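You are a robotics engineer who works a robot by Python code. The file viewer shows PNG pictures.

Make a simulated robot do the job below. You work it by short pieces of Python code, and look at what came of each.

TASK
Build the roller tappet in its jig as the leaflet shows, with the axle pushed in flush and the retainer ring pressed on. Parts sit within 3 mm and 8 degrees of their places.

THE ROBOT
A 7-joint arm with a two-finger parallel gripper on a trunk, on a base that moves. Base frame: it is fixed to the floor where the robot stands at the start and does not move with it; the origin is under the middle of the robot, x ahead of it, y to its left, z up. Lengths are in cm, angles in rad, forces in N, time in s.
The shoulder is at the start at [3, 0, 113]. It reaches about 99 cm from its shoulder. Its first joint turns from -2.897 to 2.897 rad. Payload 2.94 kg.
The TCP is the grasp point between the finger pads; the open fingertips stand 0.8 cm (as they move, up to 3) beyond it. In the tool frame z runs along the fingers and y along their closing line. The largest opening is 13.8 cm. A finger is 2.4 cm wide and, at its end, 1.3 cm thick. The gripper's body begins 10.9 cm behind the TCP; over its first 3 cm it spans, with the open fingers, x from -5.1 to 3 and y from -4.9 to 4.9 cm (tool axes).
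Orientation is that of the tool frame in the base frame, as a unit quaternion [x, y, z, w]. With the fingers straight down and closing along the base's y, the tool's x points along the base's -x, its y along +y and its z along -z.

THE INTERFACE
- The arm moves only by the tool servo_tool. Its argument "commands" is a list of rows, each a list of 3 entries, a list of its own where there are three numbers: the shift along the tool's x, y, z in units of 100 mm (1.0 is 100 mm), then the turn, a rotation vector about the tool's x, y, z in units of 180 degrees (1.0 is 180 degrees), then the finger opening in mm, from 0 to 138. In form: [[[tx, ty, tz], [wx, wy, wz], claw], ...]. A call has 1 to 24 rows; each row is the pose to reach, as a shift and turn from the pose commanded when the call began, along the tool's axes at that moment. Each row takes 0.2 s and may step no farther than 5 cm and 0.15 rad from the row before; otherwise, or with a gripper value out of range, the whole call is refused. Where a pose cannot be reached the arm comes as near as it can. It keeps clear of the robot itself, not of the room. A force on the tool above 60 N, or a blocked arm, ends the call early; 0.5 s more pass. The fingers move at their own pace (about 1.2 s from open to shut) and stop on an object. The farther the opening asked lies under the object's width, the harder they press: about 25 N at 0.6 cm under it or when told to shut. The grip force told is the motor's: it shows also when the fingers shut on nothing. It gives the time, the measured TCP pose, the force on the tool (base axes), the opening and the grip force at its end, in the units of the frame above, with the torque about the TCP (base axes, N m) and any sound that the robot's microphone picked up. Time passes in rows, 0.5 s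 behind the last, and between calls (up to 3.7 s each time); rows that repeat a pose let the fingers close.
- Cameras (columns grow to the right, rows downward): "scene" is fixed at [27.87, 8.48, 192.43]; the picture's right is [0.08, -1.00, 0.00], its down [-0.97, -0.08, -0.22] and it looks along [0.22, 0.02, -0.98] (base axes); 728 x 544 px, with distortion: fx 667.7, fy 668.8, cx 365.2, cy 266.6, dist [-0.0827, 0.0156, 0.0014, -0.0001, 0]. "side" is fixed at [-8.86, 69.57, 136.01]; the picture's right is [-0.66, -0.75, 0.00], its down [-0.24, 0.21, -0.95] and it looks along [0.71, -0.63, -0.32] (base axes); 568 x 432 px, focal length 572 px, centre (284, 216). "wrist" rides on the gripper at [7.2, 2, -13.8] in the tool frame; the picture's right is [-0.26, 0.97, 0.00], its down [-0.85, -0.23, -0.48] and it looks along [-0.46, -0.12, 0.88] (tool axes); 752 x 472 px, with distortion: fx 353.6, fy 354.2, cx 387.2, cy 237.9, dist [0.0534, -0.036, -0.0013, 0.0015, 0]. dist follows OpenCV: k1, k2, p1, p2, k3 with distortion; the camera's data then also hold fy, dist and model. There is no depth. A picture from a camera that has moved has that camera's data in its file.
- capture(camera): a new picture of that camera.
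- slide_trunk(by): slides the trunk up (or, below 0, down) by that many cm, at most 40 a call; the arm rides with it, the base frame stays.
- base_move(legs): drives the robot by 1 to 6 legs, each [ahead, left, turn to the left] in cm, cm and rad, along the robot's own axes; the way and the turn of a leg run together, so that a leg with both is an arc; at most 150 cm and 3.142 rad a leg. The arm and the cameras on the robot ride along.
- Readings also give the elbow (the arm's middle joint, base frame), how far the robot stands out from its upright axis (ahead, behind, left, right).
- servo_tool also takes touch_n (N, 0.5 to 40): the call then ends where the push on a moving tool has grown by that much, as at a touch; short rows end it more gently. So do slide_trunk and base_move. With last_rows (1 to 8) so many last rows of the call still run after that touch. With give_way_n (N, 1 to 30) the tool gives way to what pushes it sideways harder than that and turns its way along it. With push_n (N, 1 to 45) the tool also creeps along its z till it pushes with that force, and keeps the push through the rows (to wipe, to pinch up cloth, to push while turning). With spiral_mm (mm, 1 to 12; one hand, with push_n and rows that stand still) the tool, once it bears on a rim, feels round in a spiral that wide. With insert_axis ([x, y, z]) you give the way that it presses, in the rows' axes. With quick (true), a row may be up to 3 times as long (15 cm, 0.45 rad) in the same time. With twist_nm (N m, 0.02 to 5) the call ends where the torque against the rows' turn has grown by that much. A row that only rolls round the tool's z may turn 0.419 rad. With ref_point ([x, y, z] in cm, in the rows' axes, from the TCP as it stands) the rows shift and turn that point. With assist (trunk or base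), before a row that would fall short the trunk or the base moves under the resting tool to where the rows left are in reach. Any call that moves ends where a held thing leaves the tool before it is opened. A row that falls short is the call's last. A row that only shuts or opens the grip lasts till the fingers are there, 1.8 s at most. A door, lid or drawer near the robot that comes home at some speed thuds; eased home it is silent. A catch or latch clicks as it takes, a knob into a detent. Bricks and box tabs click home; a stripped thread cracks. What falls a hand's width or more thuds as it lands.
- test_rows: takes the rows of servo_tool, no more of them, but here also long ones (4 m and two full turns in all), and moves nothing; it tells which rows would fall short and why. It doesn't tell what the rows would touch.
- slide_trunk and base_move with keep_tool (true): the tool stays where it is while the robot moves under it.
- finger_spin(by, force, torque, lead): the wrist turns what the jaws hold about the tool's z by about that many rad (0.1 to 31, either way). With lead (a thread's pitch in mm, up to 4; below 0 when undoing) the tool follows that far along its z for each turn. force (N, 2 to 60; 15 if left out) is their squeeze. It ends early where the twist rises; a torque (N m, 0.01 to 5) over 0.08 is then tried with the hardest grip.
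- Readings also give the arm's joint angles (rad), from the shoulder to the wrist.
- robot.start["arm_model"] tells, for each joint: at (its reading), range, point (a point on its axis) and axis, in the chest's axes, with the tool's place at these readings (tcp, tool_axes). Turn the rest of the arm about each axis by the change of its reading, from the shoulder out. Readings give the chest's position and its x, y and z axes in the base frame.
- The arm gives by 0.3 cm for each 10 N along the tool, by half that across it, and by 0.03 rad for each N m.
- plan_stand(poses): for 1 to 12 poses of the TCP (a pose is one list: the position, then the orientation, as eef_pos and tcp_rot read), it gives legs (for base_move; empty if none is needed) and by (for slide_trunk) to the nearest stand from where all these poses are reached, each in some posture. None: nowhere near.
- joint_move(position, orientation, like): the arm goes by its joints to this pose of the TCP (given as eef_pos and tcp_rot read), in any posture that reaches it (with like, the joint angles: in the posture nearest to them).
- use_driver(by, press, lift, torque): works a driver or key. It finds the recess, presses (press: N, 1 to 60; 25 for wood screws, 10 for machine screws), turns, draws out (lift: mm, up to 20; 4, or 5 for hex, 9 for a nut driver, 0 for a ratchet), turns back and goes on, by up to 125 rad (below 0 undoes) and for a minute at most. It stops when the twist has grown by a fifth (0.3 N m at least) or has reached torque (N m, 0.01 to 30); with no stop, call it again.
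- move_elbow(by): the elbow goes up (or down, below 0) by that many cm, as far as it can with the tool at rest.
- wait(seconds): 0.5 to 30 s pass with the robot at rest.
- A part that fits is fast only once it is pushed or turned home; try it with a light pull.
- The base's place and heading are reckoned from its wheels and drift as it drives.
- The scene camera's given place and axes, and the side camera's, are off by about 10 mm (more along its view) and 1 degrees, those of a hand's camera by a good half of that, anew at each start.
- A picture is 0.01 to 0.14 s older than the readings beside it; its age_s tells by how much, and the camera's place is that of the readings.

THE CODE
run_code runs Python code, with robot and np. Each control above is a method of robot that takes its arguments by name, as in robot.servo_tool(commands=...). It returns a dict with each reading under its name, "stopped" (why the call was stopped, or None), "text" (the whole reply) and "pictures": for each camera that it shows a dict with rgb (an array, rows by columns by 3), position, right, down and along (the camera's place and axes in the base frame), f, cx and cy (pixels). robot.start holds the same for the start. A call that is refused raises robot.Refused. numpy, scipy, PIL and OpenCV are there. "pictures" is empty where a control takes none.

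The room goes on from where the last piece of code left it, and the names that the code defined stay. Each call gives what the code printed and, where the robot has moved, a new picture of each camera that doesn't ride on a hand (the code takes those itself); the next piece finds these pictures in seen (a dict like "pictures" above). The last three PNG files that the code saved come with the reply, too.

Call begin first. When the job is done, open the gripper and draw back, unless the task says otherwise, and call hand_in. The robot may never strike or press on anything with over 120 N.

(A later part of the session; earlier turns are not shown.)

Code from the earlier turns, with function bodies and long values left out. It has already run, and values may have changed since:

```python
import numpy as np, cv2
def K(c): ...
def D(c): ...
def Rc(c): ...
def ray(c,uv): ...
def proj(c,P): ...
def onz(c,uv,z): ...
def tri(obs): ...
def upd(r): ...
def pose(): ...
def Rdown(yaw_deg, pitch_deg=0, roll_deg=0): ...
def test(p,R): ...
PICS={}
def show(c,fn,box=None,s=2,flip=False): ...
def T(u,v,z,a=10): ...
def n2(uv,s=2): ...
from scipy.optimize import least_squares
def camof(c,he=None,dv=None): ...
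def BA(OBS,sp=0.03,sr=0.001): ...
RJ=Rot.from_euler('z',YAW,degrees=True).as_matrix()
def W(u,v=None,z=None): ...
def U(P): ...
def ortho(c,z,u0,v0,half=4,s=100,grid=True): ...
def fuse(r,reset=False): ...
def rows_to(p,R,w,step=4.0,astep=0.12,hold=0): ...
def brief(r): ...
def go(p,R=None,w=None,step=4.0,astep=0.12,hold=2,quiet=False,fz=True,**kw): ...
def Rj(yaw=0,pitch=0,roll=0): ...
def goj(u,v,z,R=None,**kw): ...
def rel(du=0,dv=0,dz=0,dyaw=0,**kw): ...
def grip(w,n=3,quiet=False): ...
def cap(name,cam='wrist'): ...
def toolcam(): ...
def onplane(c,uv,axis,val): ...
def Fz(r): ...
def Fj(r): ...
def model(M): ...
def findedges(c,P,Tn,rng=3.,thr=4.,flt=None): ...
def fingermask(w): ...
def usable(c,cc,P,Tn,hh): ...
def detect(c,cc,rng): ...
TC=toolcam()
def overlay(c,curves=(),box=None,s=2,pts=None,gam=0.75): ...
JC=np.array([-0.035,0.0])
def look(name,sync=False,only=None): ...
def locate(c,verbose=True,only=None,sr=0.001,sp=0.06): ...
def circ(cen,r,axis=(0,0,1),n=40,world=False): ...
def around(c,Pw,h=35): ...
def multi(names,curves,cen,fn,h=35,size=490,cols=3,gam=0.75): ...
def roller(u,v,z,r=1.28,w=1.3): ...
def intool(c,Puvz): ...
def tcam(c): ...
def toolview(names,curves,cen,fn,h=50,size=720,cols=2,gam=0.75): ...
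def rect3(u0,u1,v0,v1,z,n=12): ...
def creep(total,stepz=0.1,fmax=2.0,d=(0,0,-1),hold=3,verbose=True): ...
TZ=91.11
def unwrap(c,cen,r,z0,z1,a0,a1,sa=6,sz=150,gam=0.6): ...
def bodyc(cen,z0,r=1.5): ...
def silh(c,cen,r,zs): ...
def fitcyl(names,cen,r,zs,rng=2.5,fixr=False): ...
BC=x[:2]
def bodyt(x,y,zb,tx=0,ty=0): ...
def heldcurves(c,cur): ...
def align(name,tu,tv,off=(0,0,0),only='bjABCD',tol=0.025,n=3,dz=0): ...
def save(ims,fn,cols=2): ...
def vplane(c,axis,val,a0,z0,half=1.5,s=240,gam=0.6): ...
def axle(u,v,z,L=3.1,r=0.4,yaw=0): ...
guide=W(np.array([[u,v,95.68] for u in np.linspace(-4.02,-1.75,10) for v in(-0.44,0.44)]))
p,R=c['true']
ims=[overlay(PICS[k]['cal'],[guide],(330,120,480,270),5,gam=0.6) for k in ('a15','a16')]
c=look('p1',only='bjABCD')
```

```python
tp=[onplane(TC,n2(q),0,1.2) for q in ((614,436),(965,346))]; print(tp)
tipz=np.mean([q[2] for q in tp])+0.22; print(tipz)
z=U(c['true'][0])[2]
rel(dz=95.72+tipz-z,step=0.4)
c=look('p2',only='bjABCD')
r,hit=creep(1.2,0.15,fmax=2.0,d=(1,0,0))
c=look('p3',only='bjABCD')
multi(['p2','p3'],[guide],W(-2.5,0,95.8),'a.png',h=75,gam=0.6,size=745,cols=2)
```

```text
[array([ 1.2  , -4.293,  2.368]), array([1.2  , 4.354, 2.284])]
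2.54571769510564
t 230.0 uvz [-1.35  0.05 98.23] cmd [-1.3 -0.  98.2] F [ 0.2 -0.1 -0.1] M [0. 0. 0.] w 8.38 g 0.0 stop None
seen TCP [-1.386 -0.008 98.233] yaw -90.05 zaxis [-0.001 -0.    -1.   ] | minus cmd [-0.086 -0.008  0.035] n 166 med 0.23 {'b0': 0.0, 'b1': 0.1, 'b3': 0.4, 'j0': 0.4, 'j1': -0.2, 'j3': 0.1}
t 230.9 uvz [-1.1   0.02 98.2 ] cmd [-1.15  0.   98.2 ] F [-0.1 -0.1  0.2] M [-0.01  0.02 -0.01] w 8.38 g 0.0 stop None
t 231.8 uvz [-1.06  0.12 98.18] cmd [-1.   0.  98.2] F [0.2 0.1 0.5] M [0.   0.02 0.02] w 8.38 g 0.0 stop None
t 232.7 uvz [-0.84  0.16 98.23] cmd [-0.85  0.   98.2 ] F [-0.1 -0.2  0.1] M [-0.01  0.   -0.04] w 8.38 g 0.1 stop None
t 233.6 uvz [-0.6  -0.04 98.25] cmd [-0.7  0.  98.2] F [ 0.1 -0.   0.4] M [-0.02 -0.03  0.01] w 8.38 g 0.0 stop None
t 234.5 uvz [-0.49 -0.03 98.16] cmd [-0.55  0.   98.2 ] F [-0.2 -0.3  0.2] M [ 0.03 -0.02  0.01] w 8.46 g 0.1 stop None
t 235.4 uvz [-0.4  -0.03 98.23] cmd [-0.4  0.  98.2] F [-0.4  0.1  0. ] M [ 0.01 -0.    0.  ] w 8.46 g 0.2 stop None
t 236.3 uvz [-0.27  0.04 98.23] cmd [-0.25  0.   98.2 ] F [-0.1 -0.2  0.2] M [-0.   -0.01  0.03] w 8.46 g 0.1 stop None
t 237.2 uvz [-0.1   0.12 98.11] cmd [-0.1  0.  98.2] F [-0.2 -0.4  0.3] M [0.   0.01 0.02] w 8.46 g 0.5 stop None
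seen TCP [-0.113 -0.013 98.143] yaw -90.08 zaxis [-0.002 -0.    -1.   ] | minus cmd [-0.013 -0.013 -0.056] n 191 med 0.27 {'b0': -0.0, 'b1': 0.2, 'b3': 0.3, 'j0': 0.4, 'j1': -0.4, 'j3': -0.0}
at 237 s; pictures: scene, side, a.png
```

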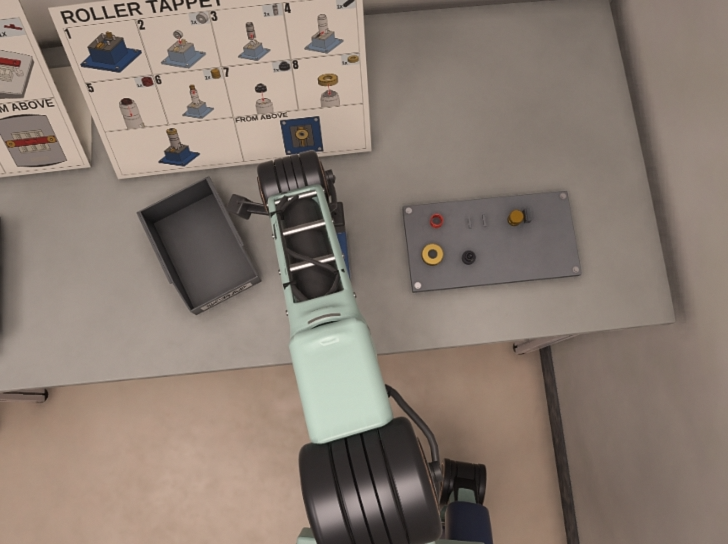

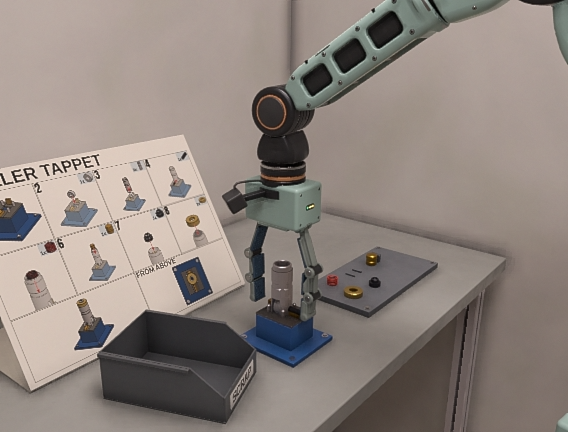

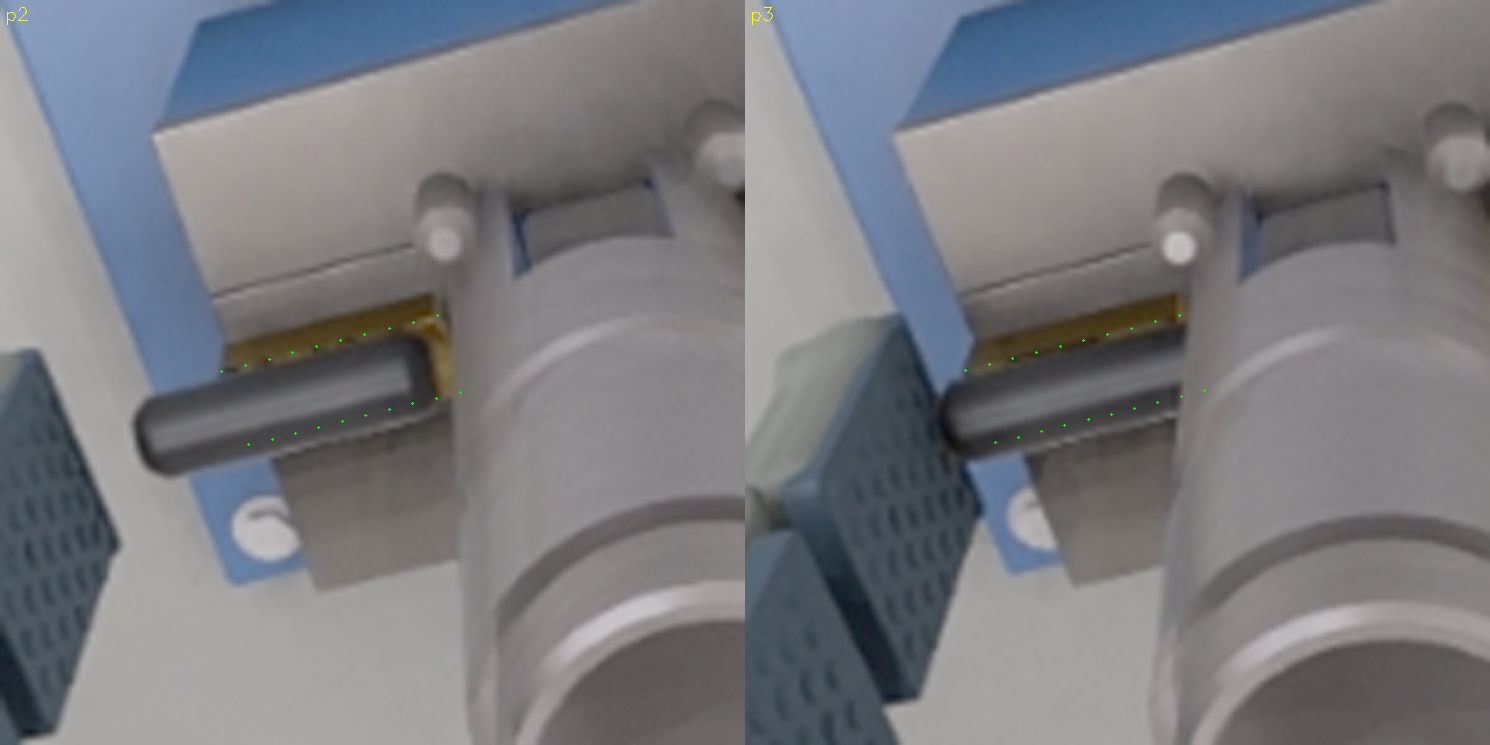

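```python
rel(dz=0.14)
c=look('p4',only='bjABCD')
r,hit=creep(1.65,0.15,fmax=3.0,d=(1,0,0))
c=look('p5',only='bjABCD')
multi(['p4','p5'],[guide],W(-1.5,0,95.8),'a.png',h=75,gam=0.6,size=745,cols=2)
```

```text
t 237.9 uvz [-0.13 -0.01 98.33] cmd [-0.1   0.   98.34] F [-0.3 -0.1  0.1] M [ 0.03  0.04 -0.03] w 8.4 g 0.0 stop None
seen TCP [-0.118 -0.014 98.344] yaw -90.04 zaxis [-0.001 -0.    -1.   ] | minus cmd [-0.018 -0.014  0.005] n 191 med 0.28 {'b0': -0.0, 'b1': 0.0, 'b3': 0.3, 'j0': 0.4, 'j1': -0.4, 'j3': 0.0}
t 238.8 uvz [ 0.08 -0.01 98.22] cmd [ 0.05  0.   98.34] F [-0.2  0.1 -0.1] M [ 0.02 -0.04  0.02] w 8.4 g 0.0 stop None
t 239.7 uvz [ 0.19  0.03 98.32] cmd [ 0.2   0.   98.34] F [ 0.1 -0.1  0.1] M [ 0.02 -0.   -0.02] w 8.4 g 0.1 stop None
t 240.6 uvz [ 0.31  0.14 98.55] cmd [ 0.35  0.   98.34] F [ 0.2 -0.1 -0.1] M [ 0.02 -0.02 -0.01] w 8.4 g 0.1 stop None
t 241.5 uvz [ 0.48  0.09 98.43] cmd [ 0.5   0.   98.34] F [ 0.  -0.3  0.2] M [ 0.01  0.01 -0.01] w 8.46 g 0.5 stop None
t 242.4 uvz [ 0.61  0.15 98.45] cmd [ 0.65  0.   98.34] F [-0.1  0.   0.3] M [-0.    0.05  0.  ] w 8.46 g 0.4 stop None
t 243.3 uvz [ 0.73  0.04 98.41] cmd [ 0.8   0.   98.34] F [ 0.  -0.2  0. ] M [-0.02  0.01  0.01] w 8.46 g 0.3 stop None
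t 244.2 uvz [ 0.93 -0.09 98.31] cmd [ 0.95  0.   98.34] F [-0.2  0.   0.2] M [0.   0.02 0.03] w 8.37 g 0.1 stop None
t 245.1 uvz [ 1.07  0.06 98.34] cmd [ 1.1   0.   98.34] F [ 0.  -0.   0.1] M [-0.   -0.02 -0.01] w 8.44 g 0.2 stop None
t 246.0 uvz [ 1.25  0.04 98.4 ] cmd [ 1.25  0.   98.34] F [-0.  -0.1 -0.2] M [ 0.01 -0.01  0.01] w 8.44 g 0.1 stop None
t 246.9 uvz [ 1.42  0.15 98.28] cmd [ 1.4   0.   98.34] F [ 0.1  0.3 -0. ] M [0.01 0.01 0.02] w 8.41 g 0.1 stop None
t 247.8 uvz [ 1.62  0.08 98.32] cmd [ 1.55  0.   98.34] F [-0.2 -0.2  0.1] M [ 0.01 -0.03  0.01] w 8.41 g 0.0 stop None
seen TCP [ 1.548  0.015 98.35 ] yaw -90.07 zaxis [-0.002 -0.    -1.   ] | minus cmd [-0.002  0.015  0.012] n 128 med 0.22 {'b0': -0.1, 'b1': -0.0, 'b3': 0.2, 'j0': 0.3, 'j3': 0.2}
at 248 s; pictures: scene, side, a.png
```

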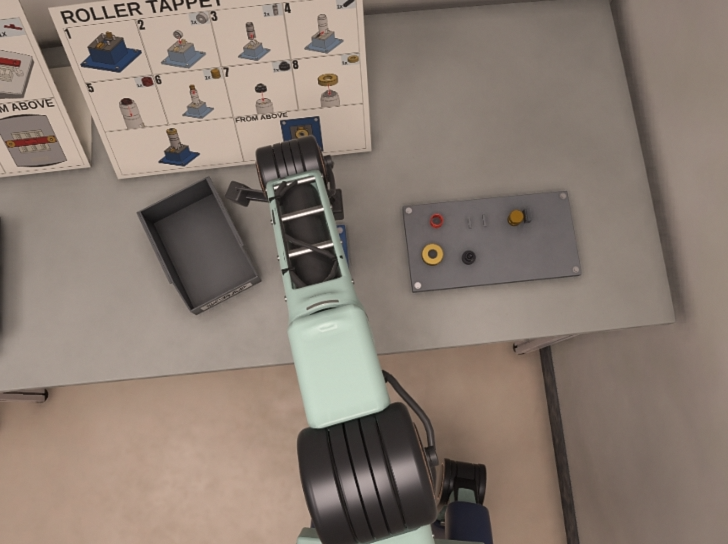

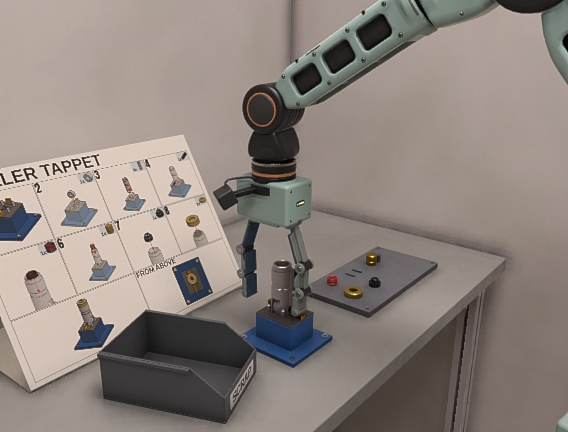

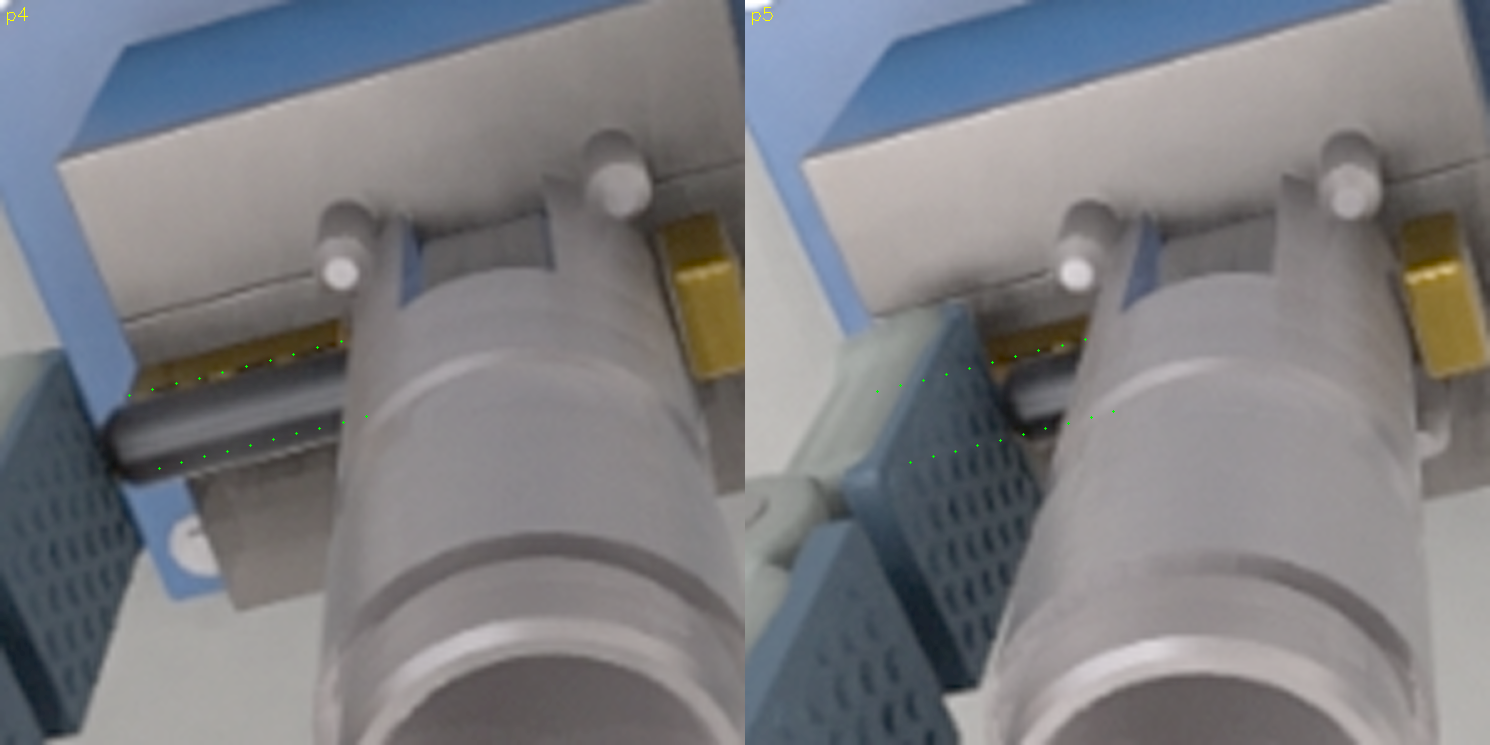

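```python
rel(du=-0.4,step=0.2); rel(du=-1.25,dz=0.6,step=0.4)
grip(56)
c=look('p6',only='bjABCD')
z=U(c['true'][0])[2]
rel(dz=98.8-z)
r,hit=creep(1.1,0.1,fmax=4.0,d=(1,0,0))
c=look('p7',only='bjABCD')
multi(['p6','p7'],[guide],W(-1.5,0,95.8),'a.png',h=75,gam=0.6,size=745,cols=2)
```

```text
t 248.7 uvz [ 1.19  0.04 98.29] cmd [ 1.15  0.   98.34] F [ 0.  -0.   0.2] M [-0.03  0.01  0.  ] w 8.41 g 0.1 stop None
t 250.0 uvz [ 0.01  0.03 98.95] cmd [-0.1   0.   98.94] F [-0.2 -0.1  0.3] M [0.01 0.02 0.  ] w 8.41 g 0.0 stop None
t 251.2 uvz [ 0.    0.03 98.95] cmd [-0.1   0.   98.94] F [-0.3 -0.1  0. ] M [-0.03 -0.   -0.02] w 5.58 g 0.1 stop None
seen TCP [-0.123  0.032 98.94 ] yaw -90.06 zaxis [-0.001 -0.    -1.   ] | minus cmd [-0.023  0.032  0.002] n 112 med 0.16 {'b0': 0.5, 'b1': 0.3, 'b3': 0.0, 'j0': 0.0, 'j1': -0.4, 'j3': 0.1}
t 251.9 uvz [-0.09  0.11 98.74] cmd [-0.1  0.  98.8] F [ 0.1 -0.5  0. ] M [0.02 0.01 0.01] w 5.58 g 0.0 stop None
t 252.8 uvz [ 0.08  0.09 98.8 ] cmd [-0.   0.  98.8] F [ 0.2 -0.2  0.1] M [ 0.01 -0.01 -0.02] w 5.58 g 0.1 stop None
t 253.7 uvz [ 0.13  0.06 98.76] cmd [ 0.1  0.  98.8] F [-0.1  0.4  0.2] M [ 0.02 -0.04 -0.02] w 5.58 g 0.0 stop None
t 254.6 uvz [ 0.32  0.1  98.74] cmd [ 0.2  0.  98.8] F [ 0.  -0.1  0.1] M [-0.01 -0.01  0.01] w 5.58 g 0.0 stop None
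t 255.5 uvz [ 0.34  0.17 98.77] cmd [ 0.3  0.  98.8] F [0.1 0.3 0.2] M [ 0.    0.   -0.01] w 5.58 g 0.0 stop None
t 256.4 uvz [ 0.33  0.12 98.77] cmd [ 0.4  0.  98.8] F [-0.   0.4  0.2] M [ 0.03 -0.03 -0.05] w 5.58 g 0.0 stop None
t 257.3 uvz [ 0.5   0.08 98.75] cmd [ 0.5  0.  98.8] F [-0.   0.3  0.1] M [0.02 0.01 0.  ] w 5.58 g 0.1 stop None
t 258.2 uvz [ 0.57  0.05 98.64] cmd [ 0.6  0.  98.8] F [ 0.2 -0.   0.5] M [ 0.01 -0.01  0.  ] w 5.58 g 0.0 stop None
t 259.1 uvz [ 0.62  0.05 98.65] cmd [ 0.7  0.  98.8] F [0.  0.  0.2] M [-0.01 -0.02  0.03] w 5.58 g 0.1 stop None
t 260.0 uvz [ 0.92 -0.02 98.82] cmd [ 0.8  0.  98.8] F [-0.1  0.2  0.1] M [-0.02 -0.02 -0.01] w 5.58 g 0.1 stop None
t 260.9 uvz [ 0.85  0.06 98.67] cmd [ 0.9  0.  98.8] F [-0.   0.4  0.1] M [-0.03 -0.01  0.01] w 5.58 g 0.1 stop None
t 261.8 uvz [ 1.03  0.12 98.75] cmd [ 1.   0.  98.8] F [-0.1 -0.1 -0.1] M [-0.02 -0.02 -0.04] w 5.58 g 0.1 stop None
seen TCP [ 0.942  0.1   98.791] yaw -90.08 zaxis [-0.     0.001 -1.   ] | minus cmd [-0.058  0.1   -0.008] n 135 med 0.27 {'b0': -0.1, 'b1': 0.8, 'b3': 0.2, 'j0': -0.1, 'j1': -0.5, 'j3': 0.2}
at 262 s; pictures: scene, side, a.png
```

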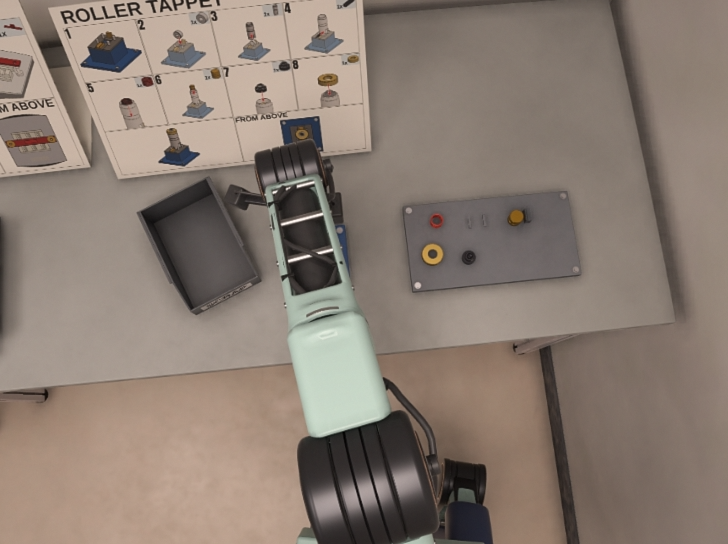

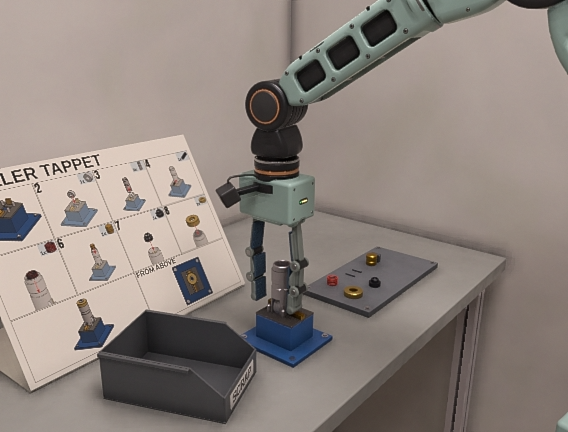

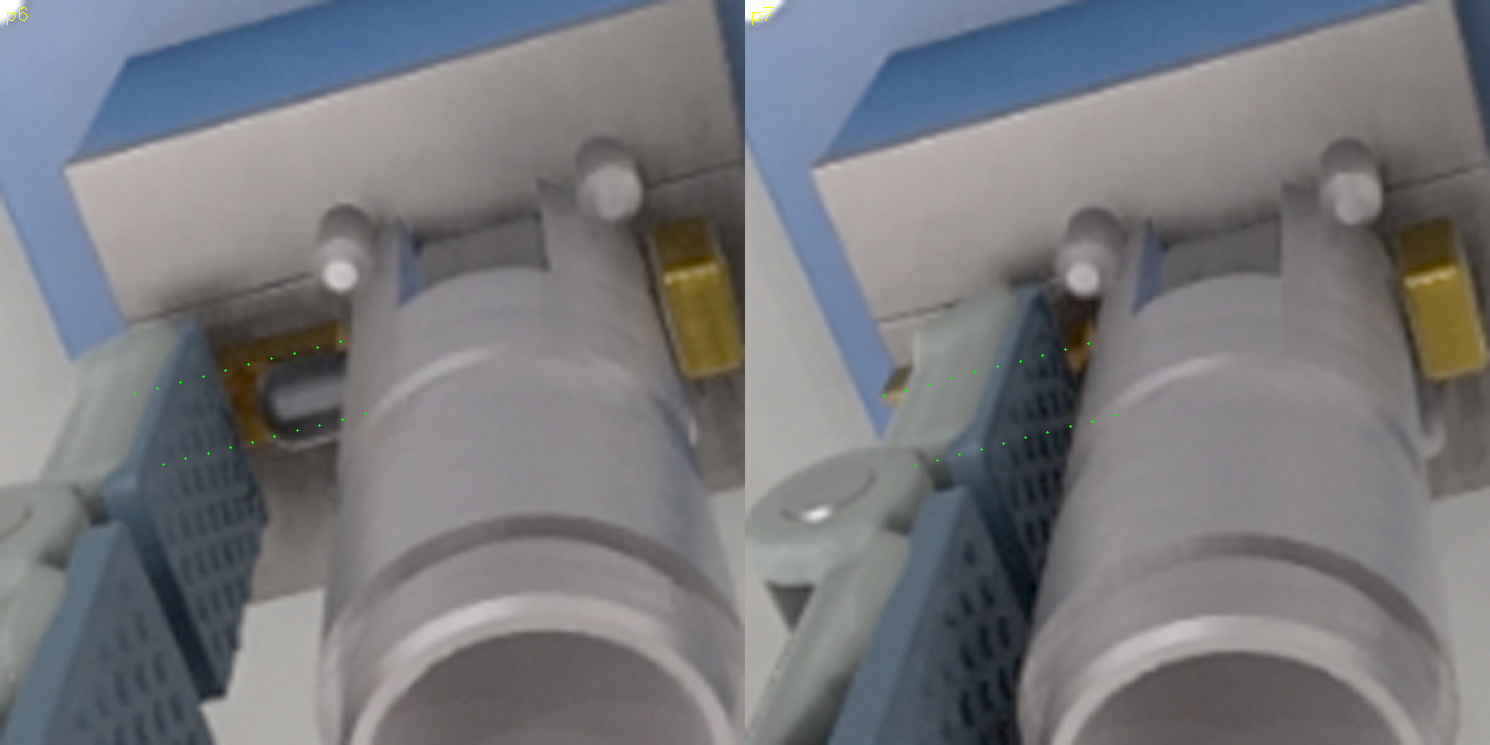

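```python
def fitcirc(names,cen,r,z,rng=2.5,free=(1,1,1,0),thr=3,arc=None,verbose=True):
    x=np.r_[cen,r,z]; x0=x.copy(); th=np.arange(48)*np.pi/24 if arc is None else np.radians(np.linspace(*arc,36))
    def pts(y): return W(np.c_[y[0]+y[2]*np.cos(th),y[1]+y[2]*np.sin(th),np.full(len(th),y[3])])
    Tn=np.c_[-np.sin(th),np.cos(th),0*th]@RJ.T
    for it in range(3):
        dets=[(PICS[k]['cal'],*findedges(PICS[k]['cal'],pts(x),Tn,rng if it<2 else min(rng,1.5),thr=thr)) for k in names]
        def g(y): return np.concatenate([((proj(c,pts(y))-e)*n).sum(1)[ok] for c,e,n,ok in dets]+[(y-x0)*np.where(free,0.3,1000)])
        s=least_squares(g,x,loss='soft_l1',f_scale=0.3); x=s.x
    if verbose: print('circle',names,x,'med %.2f'%np.median(np.abs(s.fun)),len(s.fun)-4)
    return x
xb=fitcirc(['b0','b1','b2','b3','t0','t1','t2','t3'],BC,1.17,98.98,free=(1,1,1,1))
BH=xb[3]-TZ; BI=xb[2]
for k in ('p0','p1','p2','p5','p7'): fitcirc([k],JC,BI,95.0+BH,free=(1,1,0,0))
rel(dv=-0.08)
for i in range(6):
    r=rel(du=0.05,hold=3); c=look('p8',only='bjABCD'); x=fitcirc(['p8'],JC,BI,95.0+BH,free=(1,1,0,0))
    if Fj(r)[0]<-3 or x[0]>0.12: break
multi(['p7','p8'],[circ((*JC,95+BH),BI)],W(-1.0,0,98),'a.png',h=85,gam=0.6,size=745,cols=2)
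```

```text
circle ['b0', 'b1', 'b2', 'b3', 't0', 't1', 't2', 't3'] [ -3.648 -36.212   1.184  98.949] med 0.19 360
circle ['p0'] [ -0.09    0.001   1.184 102.839] med 0.27 46
circle ['p1'] [ -0.102  -0.003   1.184 102.839] med 0.08 41
circle ['p2'] [ -0.099  -0.002   1.184 102.839] med 0.24 47
circle ['p5'] [ -0.107  -0.011   1.184 102.839] med 0.25 47
circle ['p7'] [ -0.112  -0.01    1.184 102.839] med 0.19 46
t 262.5 uvz [ 0.95 -0.04 98.7 ] cmd [ 1.   -0.08 98.8 ] F [ 0.1 -0.3 -0.3] M [-0.03 -0.   -0.01] w 5.58 g 0.0 stop None
t 263.4 uvz [ 1.08 -0.11 98.74] cmd [ 1.05 -0.08 98.8 ] F [-0.2  0.2 -0.2] M [ 0.01 -0.01  0.03] w 5.58 g 0.1 stop None
seen TCP [ 1.033 -0.029 98.802] yaw -90.06 zaxis [-0.001  0.001 -1.   ] | minus cmd [-0.017  0.051  0.004] n 135 med 0.21 {'b0': -0.1, 'b1': 0.9, 'b3': 0.2, 'j0': 0.1, 'j1': -0.5, 'j3': 0.2}
circle ['p8'] [ -0.11   -0.021   1.184 102.839] med 0.24 45
t 264.3 uvz [ 1.27  0.04 98.72] cmd [ 1.1  -0.08 98.8 ] F [0.3 0.3 0.4] M [-0.01  0.    0.01] w 5.58 g 0.1 stop None
seen TCP [ 1.132 -0.036 98.795] yaw -90.05 zaxis [-0.001 -0.    -1.   ] | minus cmd [ 0.032  0.044 -0.003] n 138 med 0.25 {'b0': -0.1, 'b1': 0.7, 'b3': 0.2, 'j0': 0.1, 'j1': -0.4, 'j3': 0.2}
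circle ['p8'] [ -0.108  -0.007   1.184 102.839] med 0.20 46
t 265.2 uvz [ 1.27  0.05 98.72] cmd [ 1.15 -0.08 98.8 ] F [-0.1  0.4 -0.1] M [0.02 0.01 0.03] w 5.58 g 0.0 stop None
seen TCP [ 1.133 -0.032 98.801] yaw -90.05 zaxis [-0.001 -0.    -1.   ] | minus cmd [-0.017  0.048  0.002] n 135 med 0.23 {'b0': -0.1, 'b1': 0.6, 'b3': 0.2, 'j0': 0.2, 'j1': -0.4, 'j3': 0.2}
circle ['p8'] [ -0.106  -0.005   1.184 102.839] med 0.21 45
t 266.1 uvz [ 1.27  0.05 98.72] cmd [ 1.2  -0.08 98.8 ] F [ 0.1  0.2 -0.2] M [ 0.03 -0.03  0.02] w 5.58 g 0.1 stop None
seen TCP [ 1.133 -0.032 98.801] yaw -90.05 zaxis [-0.001 -0.    -1.   ] | minus cmd [-0.067  0.048  0.003] n 136 med 0.25 {'b0': -0.1, 'b1': 0.8, 'b3': 0.2, 'j0': 0.2, 'j1': -0.4, 'j3': 0.2}
circle ['p8'] [ -0.105  -0.007   1.184 102.839] med 0.19 46
t 267.0 uvz [ 1.24  0.01 98.79] cmd [ 1.25 -0.08 98.8 ] F [-1.  0.  0.] M [-0.01  0.01  0.  ] w 5.66 g 0.4 stop None
seen TCP [ 1.192 -0.034 98.805] yaw -90.04 zaxis [-0.001 -0.    -1.   ] | minus cmd [-0.058  0.046  0.007] n 140 med 0.24 {'b0': -0.1, 'b1': 0.8, 'b3': 0.2, 'j0': 0.1, 'j1': -0.4, 'j3': 0.2}
circle ['p8'] [ -0.086  -0.008   1.184 102.839] med 0.22 45
t 267.9 uvz [ 1.27  0.   98.78] cmd [ 1.3  -0.08 98.8 ] F [-2.4  0.1 -0.3] M [0.02 0.07 0.01] w 5.67 g 1.0 stop None
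seen TCP [ 1.215 -0.042 98.803] yaw -90.05 zaxis [-0.002  0.    -1.   ] | minus cmd [-0.085  0.038  0.004] n 139 med 0.24 {'b0': -0.1, 'b1': 0.7, 'b3': 0.2, 'j0': 0.2, 'j1': -0.4, 'j3': 0.2}
circle ['p8'] [ -0.084  -0.018   1.184 102.839] med 0.23 45
at 268 s; pictures: scene, side, a.png
```

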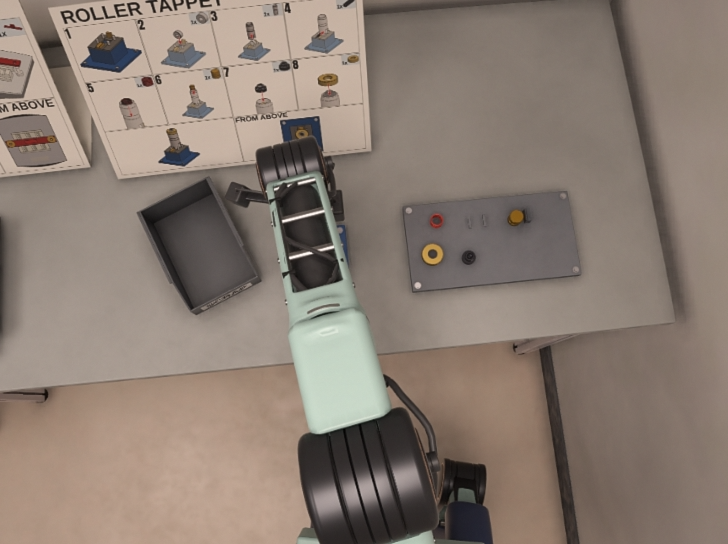

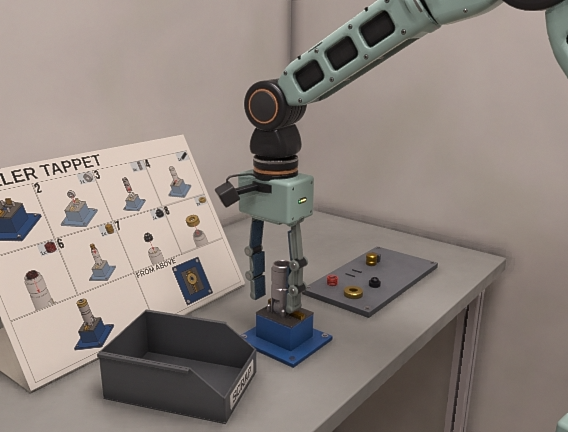

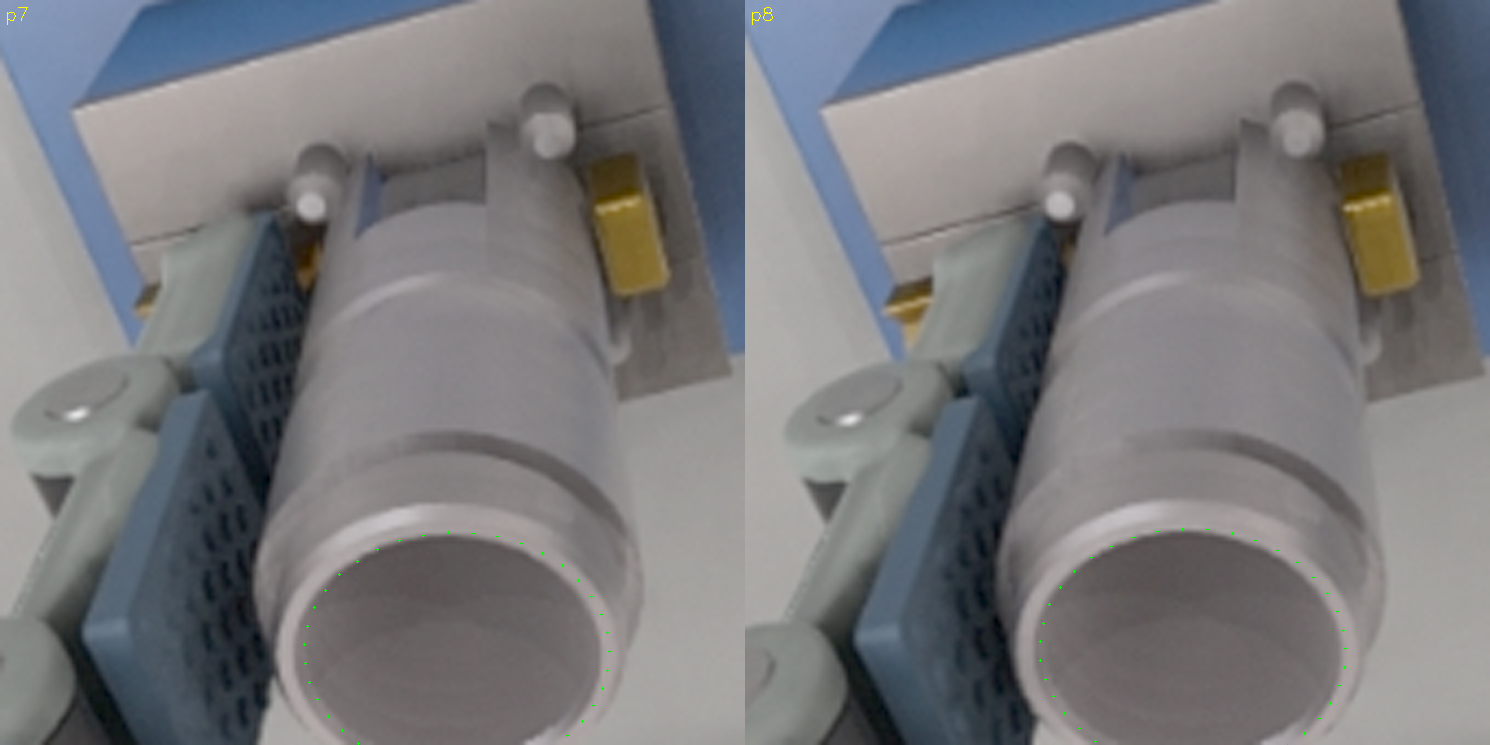

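```python
for i in range(6):
    r=rel(du=0.05,hold=3); c=look('p9',only='bjABCD'); x=fitcirc(['p9'],JC,BI,95.0+BH,free=(1,1,0,0))
    if Fj(r)[0]<-8 or x[0]>0.08: break
rel(du=-0.6,step=0.15); rel(du=-0.9,dz=0.5,step=0.4)
c=look('p10',only='bjABCD'); x=fitcirc(['p10'],JC,BI,95.0+BH,free=(1,1,0,0))
rel(dz=9,step=1.5)
goj(-3,0,109,Rj(-40,5),w=138,quiet=True)
goj(-5,0,107,Rj(9,15),quiet=True)
goj(-3,0,101,Rj(9,28))
c=look('h1',only='bjABCD')
save([overlay(PICS[k]['cal'],[],around(PICS[k]['cal'],W(-1.6,0,95.8),40),9,gam=0.6) for k in('h0','h1')],'a.png')
```

```text
t 268.8 uvz [ 1.27  0.   98.78] cmd [ 1.35 -0.08 98.8 ] F [-2.4  0.2 -0.5] M [0.01 0.1  0.01] w 5.67 g 1.4 stop None
seen TCP [ 1.216 -0.043 98.803] yaw -90.05 zaxis [-0.002  0.    -1.   ] | minus cmd [-0.134  0.037  0.005] n 138 med 0.23 {'b0': -0.1, 'b1': 0.7, 'b3': 0.2, 'j0': 0.1, 'j1': -0.4, 'j3': 0.1}
circle ['p9'] [ -0.084  -0.019   1.184 102.839] med 0.21 44
t 269.7 uvz [ 1.34  0.02 98.75] cmd [ 1.4  -0.08 98.8 ] F [-4.4  0.5  0.2] M [-0.    0.15  0.01] w 5.71 g 2.3 stop None
seen TCP [ 1.244 -0.04  98.792] yaw -90.07 zaxis [-0.005  0.    -1.   ] | minus cmd [-0.156  0.04  -0.006] n 137 med 0.24 {'b0': -0.1, 'b1': 0.5, 'b3': 0.3, 'j0': 0.2, 'j1': -0.4, 'j3': 0.1}
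circle ['p9'] [ -0.082  -0.016   1.184 102.839] med 0.19 46
t 270.6 uvz [ 1.34  0.02 98.75] cmd [ 1.45 -0.08 98.8 ] F [-4.   0.3  0.3] M [ 0.02  0.09 -0.01] w 5.71 g 2.2 stop None
seen TCP [ 1.245 -0.04  98.794] yaw -90.07 zaxis [-0.005  0.    -1.   ] | minus cmd [-0.205  0.04  -0.004] n 137 med 0.23 {'b0': -0.1, 'b1': 0.7, 'b3': 0.3, 'j0': 0.2, 'j1': -0.4, 'j3': 0.1}
circle ['p9'] [ -0.082  -0.018   1.184 102.839] med 0.19 46
t 271.5 uvz [ 1.34  0.02 98.75] cmd [ 1.5  -0.08 98.8 ] F [-4.4  0.7  0.3] M [ 0.01  0.13 -0.02] w 5.71 g 2.8 stop None
seen TCP [ 1.246 -0.04  98.793] yaw -90.07 zaxis [-0.005  0.    -1.   ] | minus cmd [-0.254  0.04  -0.006] n 138 med 0.24 {'b0': -0.1, 'b1': 0.7, 'b3': 0.3, 'j0': 0.2, 'j1': -0.4, 'j3': 0.1}
circle ['p9'] [ -0.08   -0.017   1.184 102.839] med 0.20 46
t 272.4 uvz [ 1.38  0.02 98.74] cmd [ 1.55 -0.08 98.8 ] F [-6.5  0.4  0.1] M [-0.02  0.16 -0.01] w 5.76 g 3.2 stop None
seen TCP [ 1.282 -0.04  98.785] yaw -90.08 zaxis [-0.007  0.001 -1.   ] | minus cmd [-0.268  0.04  -0.013] n 113 med 0.23 {'b0': -0.1, 'b1': 0.6, 'b3': 0.4, 'j0': 0.2, 'j3': 0.2}
circle ['p9'] [ -0.076  -0.018   1.184 102.839] med 0.21 46
t 273.3 uvz [ 1.38  0.02 98.74] cmd [ 1.6  -0.08 98.8 ] F [-6.8  0.7  0.2] M [0.03 0.19 0.  ] w 5.76 g 2.9 stop None
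seen TCP [ 1.281 -0.039 98.787] yaw -90.08 zaxis [-0.007  0.001 -1.   ] | minus cmd [-0.319  0.041 -0.011] n 113 med 0.24 {'b0': -0.1, 'b1': 0.6, 'b3': 0.3, 'j0': 0.2, 'j3': 0.2}
circle ['p9'] [ -0.078  -0.018   1.184 102.839] med 0.21 46
t 274.6 uvz [ 1.13  0.07 98.82] cmd [ 1.   -0.08 98.8 ] F [-0.3 -0.2  0.4] M [ 0.03 -0.02  0.02] w 5.62 g 0.2 stop None
t 275.7 uvz [ 0.1  -0.04 99.27] cmd [ 0.1  -0.08 99.3 ] F [-0.2 -0.1 -0.1] M [ 0.06 -0.01 -0.03] w 5.62 g 0.0 stop None
seen TCP [ 0.076 -0.018 99.309] yaw -90.05 zaxis [-0.    -0.002 -1.   ] | minus cmd [-0.024  0.062  0.01 ] n 126 med 0.20 {'b0': -0.2, 'b1': 0.7, 'b3': 0.1, 'j0': 0.2, 'j1': -0.2, 'j3': 0.2}
circle ['p10'] [ -0.043  -0.012   1.184 102.839] med 0.25 44
t 277.5 uvz [  0.06   0.02 108.28] cmd [  0.1   -0.08 108.3 ] F [0.  0.3 0. ] M [ 0.04  0.01 -0.01] w 5.62 g 0.0 stop None
t 282.7 uvz [ -2.93   0.13 100.97] cmd [ -2.99   0.02 101.  ] F [ 0.8 -0.  -0.8] M [0.02 0.04 0.02] w 13.8 g 0.0 stop None
seen TCP [ -2.99    0.121 101.074] yaw 9.04 zaxis [ 0.463  0.07  -0.884] | minus cmd [0.001 0.106 0.077] n 247 med 0.15 {'b0': 0.1, 'b1': -0.0, 'b2': 0.2, 'b3': 0.5, 'j0': -0.2, 'j1': 0.5, 'j2': -0.1}
at 283 s; pictures: scene, side, a.png
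```

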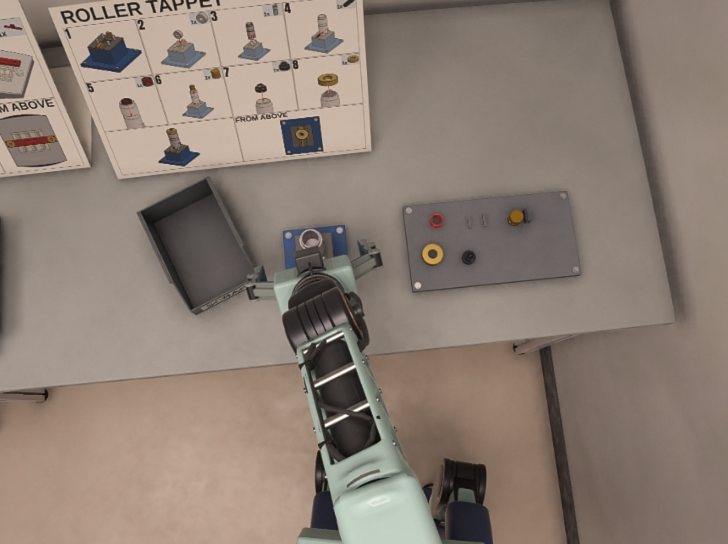

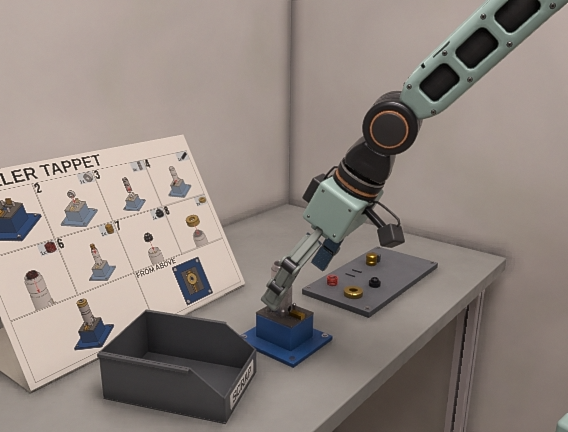

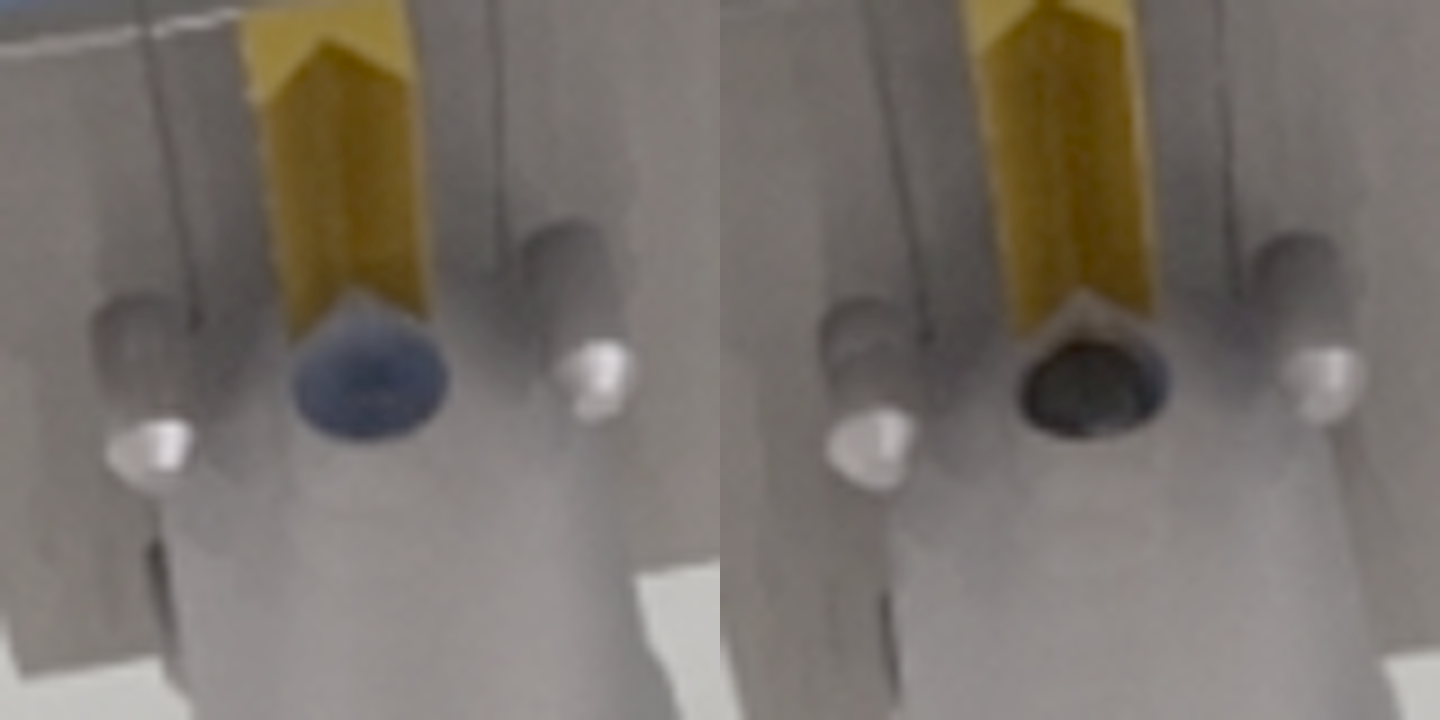

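```python
goj(-5,0,107,Rj(9,10),quiet=True)
goj(-3.3,0,107,Rj(-90,0),quiet=True)
goj(-3.3,1.0,102,Rj(-90,15))
c=look('h2',only='bjABCD'); print(U(c['cal']['position']))
x=fitcirc(['h2','h1'],JC,BI,95.0+BH,free=(1,1,0,1))
show(c,'b.png')
save([overlay(c['cal'],[],around(c['cal'],W(-1.6,0,95.8),30),12,gam=0.6),vplane(c['cal'],1,0,-1.6,95.9)],'a.png')
```

```text
t 288.5 uvz [ -3.27   0.98 102.01] cmd [ -3.3   1.  102. ] F [ 0.5  0.2 -0.2] M [ 0.02 -0.01 -0.02] w 13.8 g 0.2 stop None
seen TCP [ -3.314   0.921 102.055] yaw -89.88 zaxis [ 0.001 -0.259 -0.966] | minus cmd [-0.018 -0.077  0.054] n 207 med 0.20 {'b0': 0.0, 'b1': 0.1, 'b3': 0.3, 'j0': 0.4, 'j1': -0.3, 'j3': -0.3}
[ -2.009  11.62  113.142]
circle ['h2', 'h1'] [ -0.011  -0.003   1.184 102.851] med 0.14 81
at 288 s; pictures: scene, side, b.png, a.png
```

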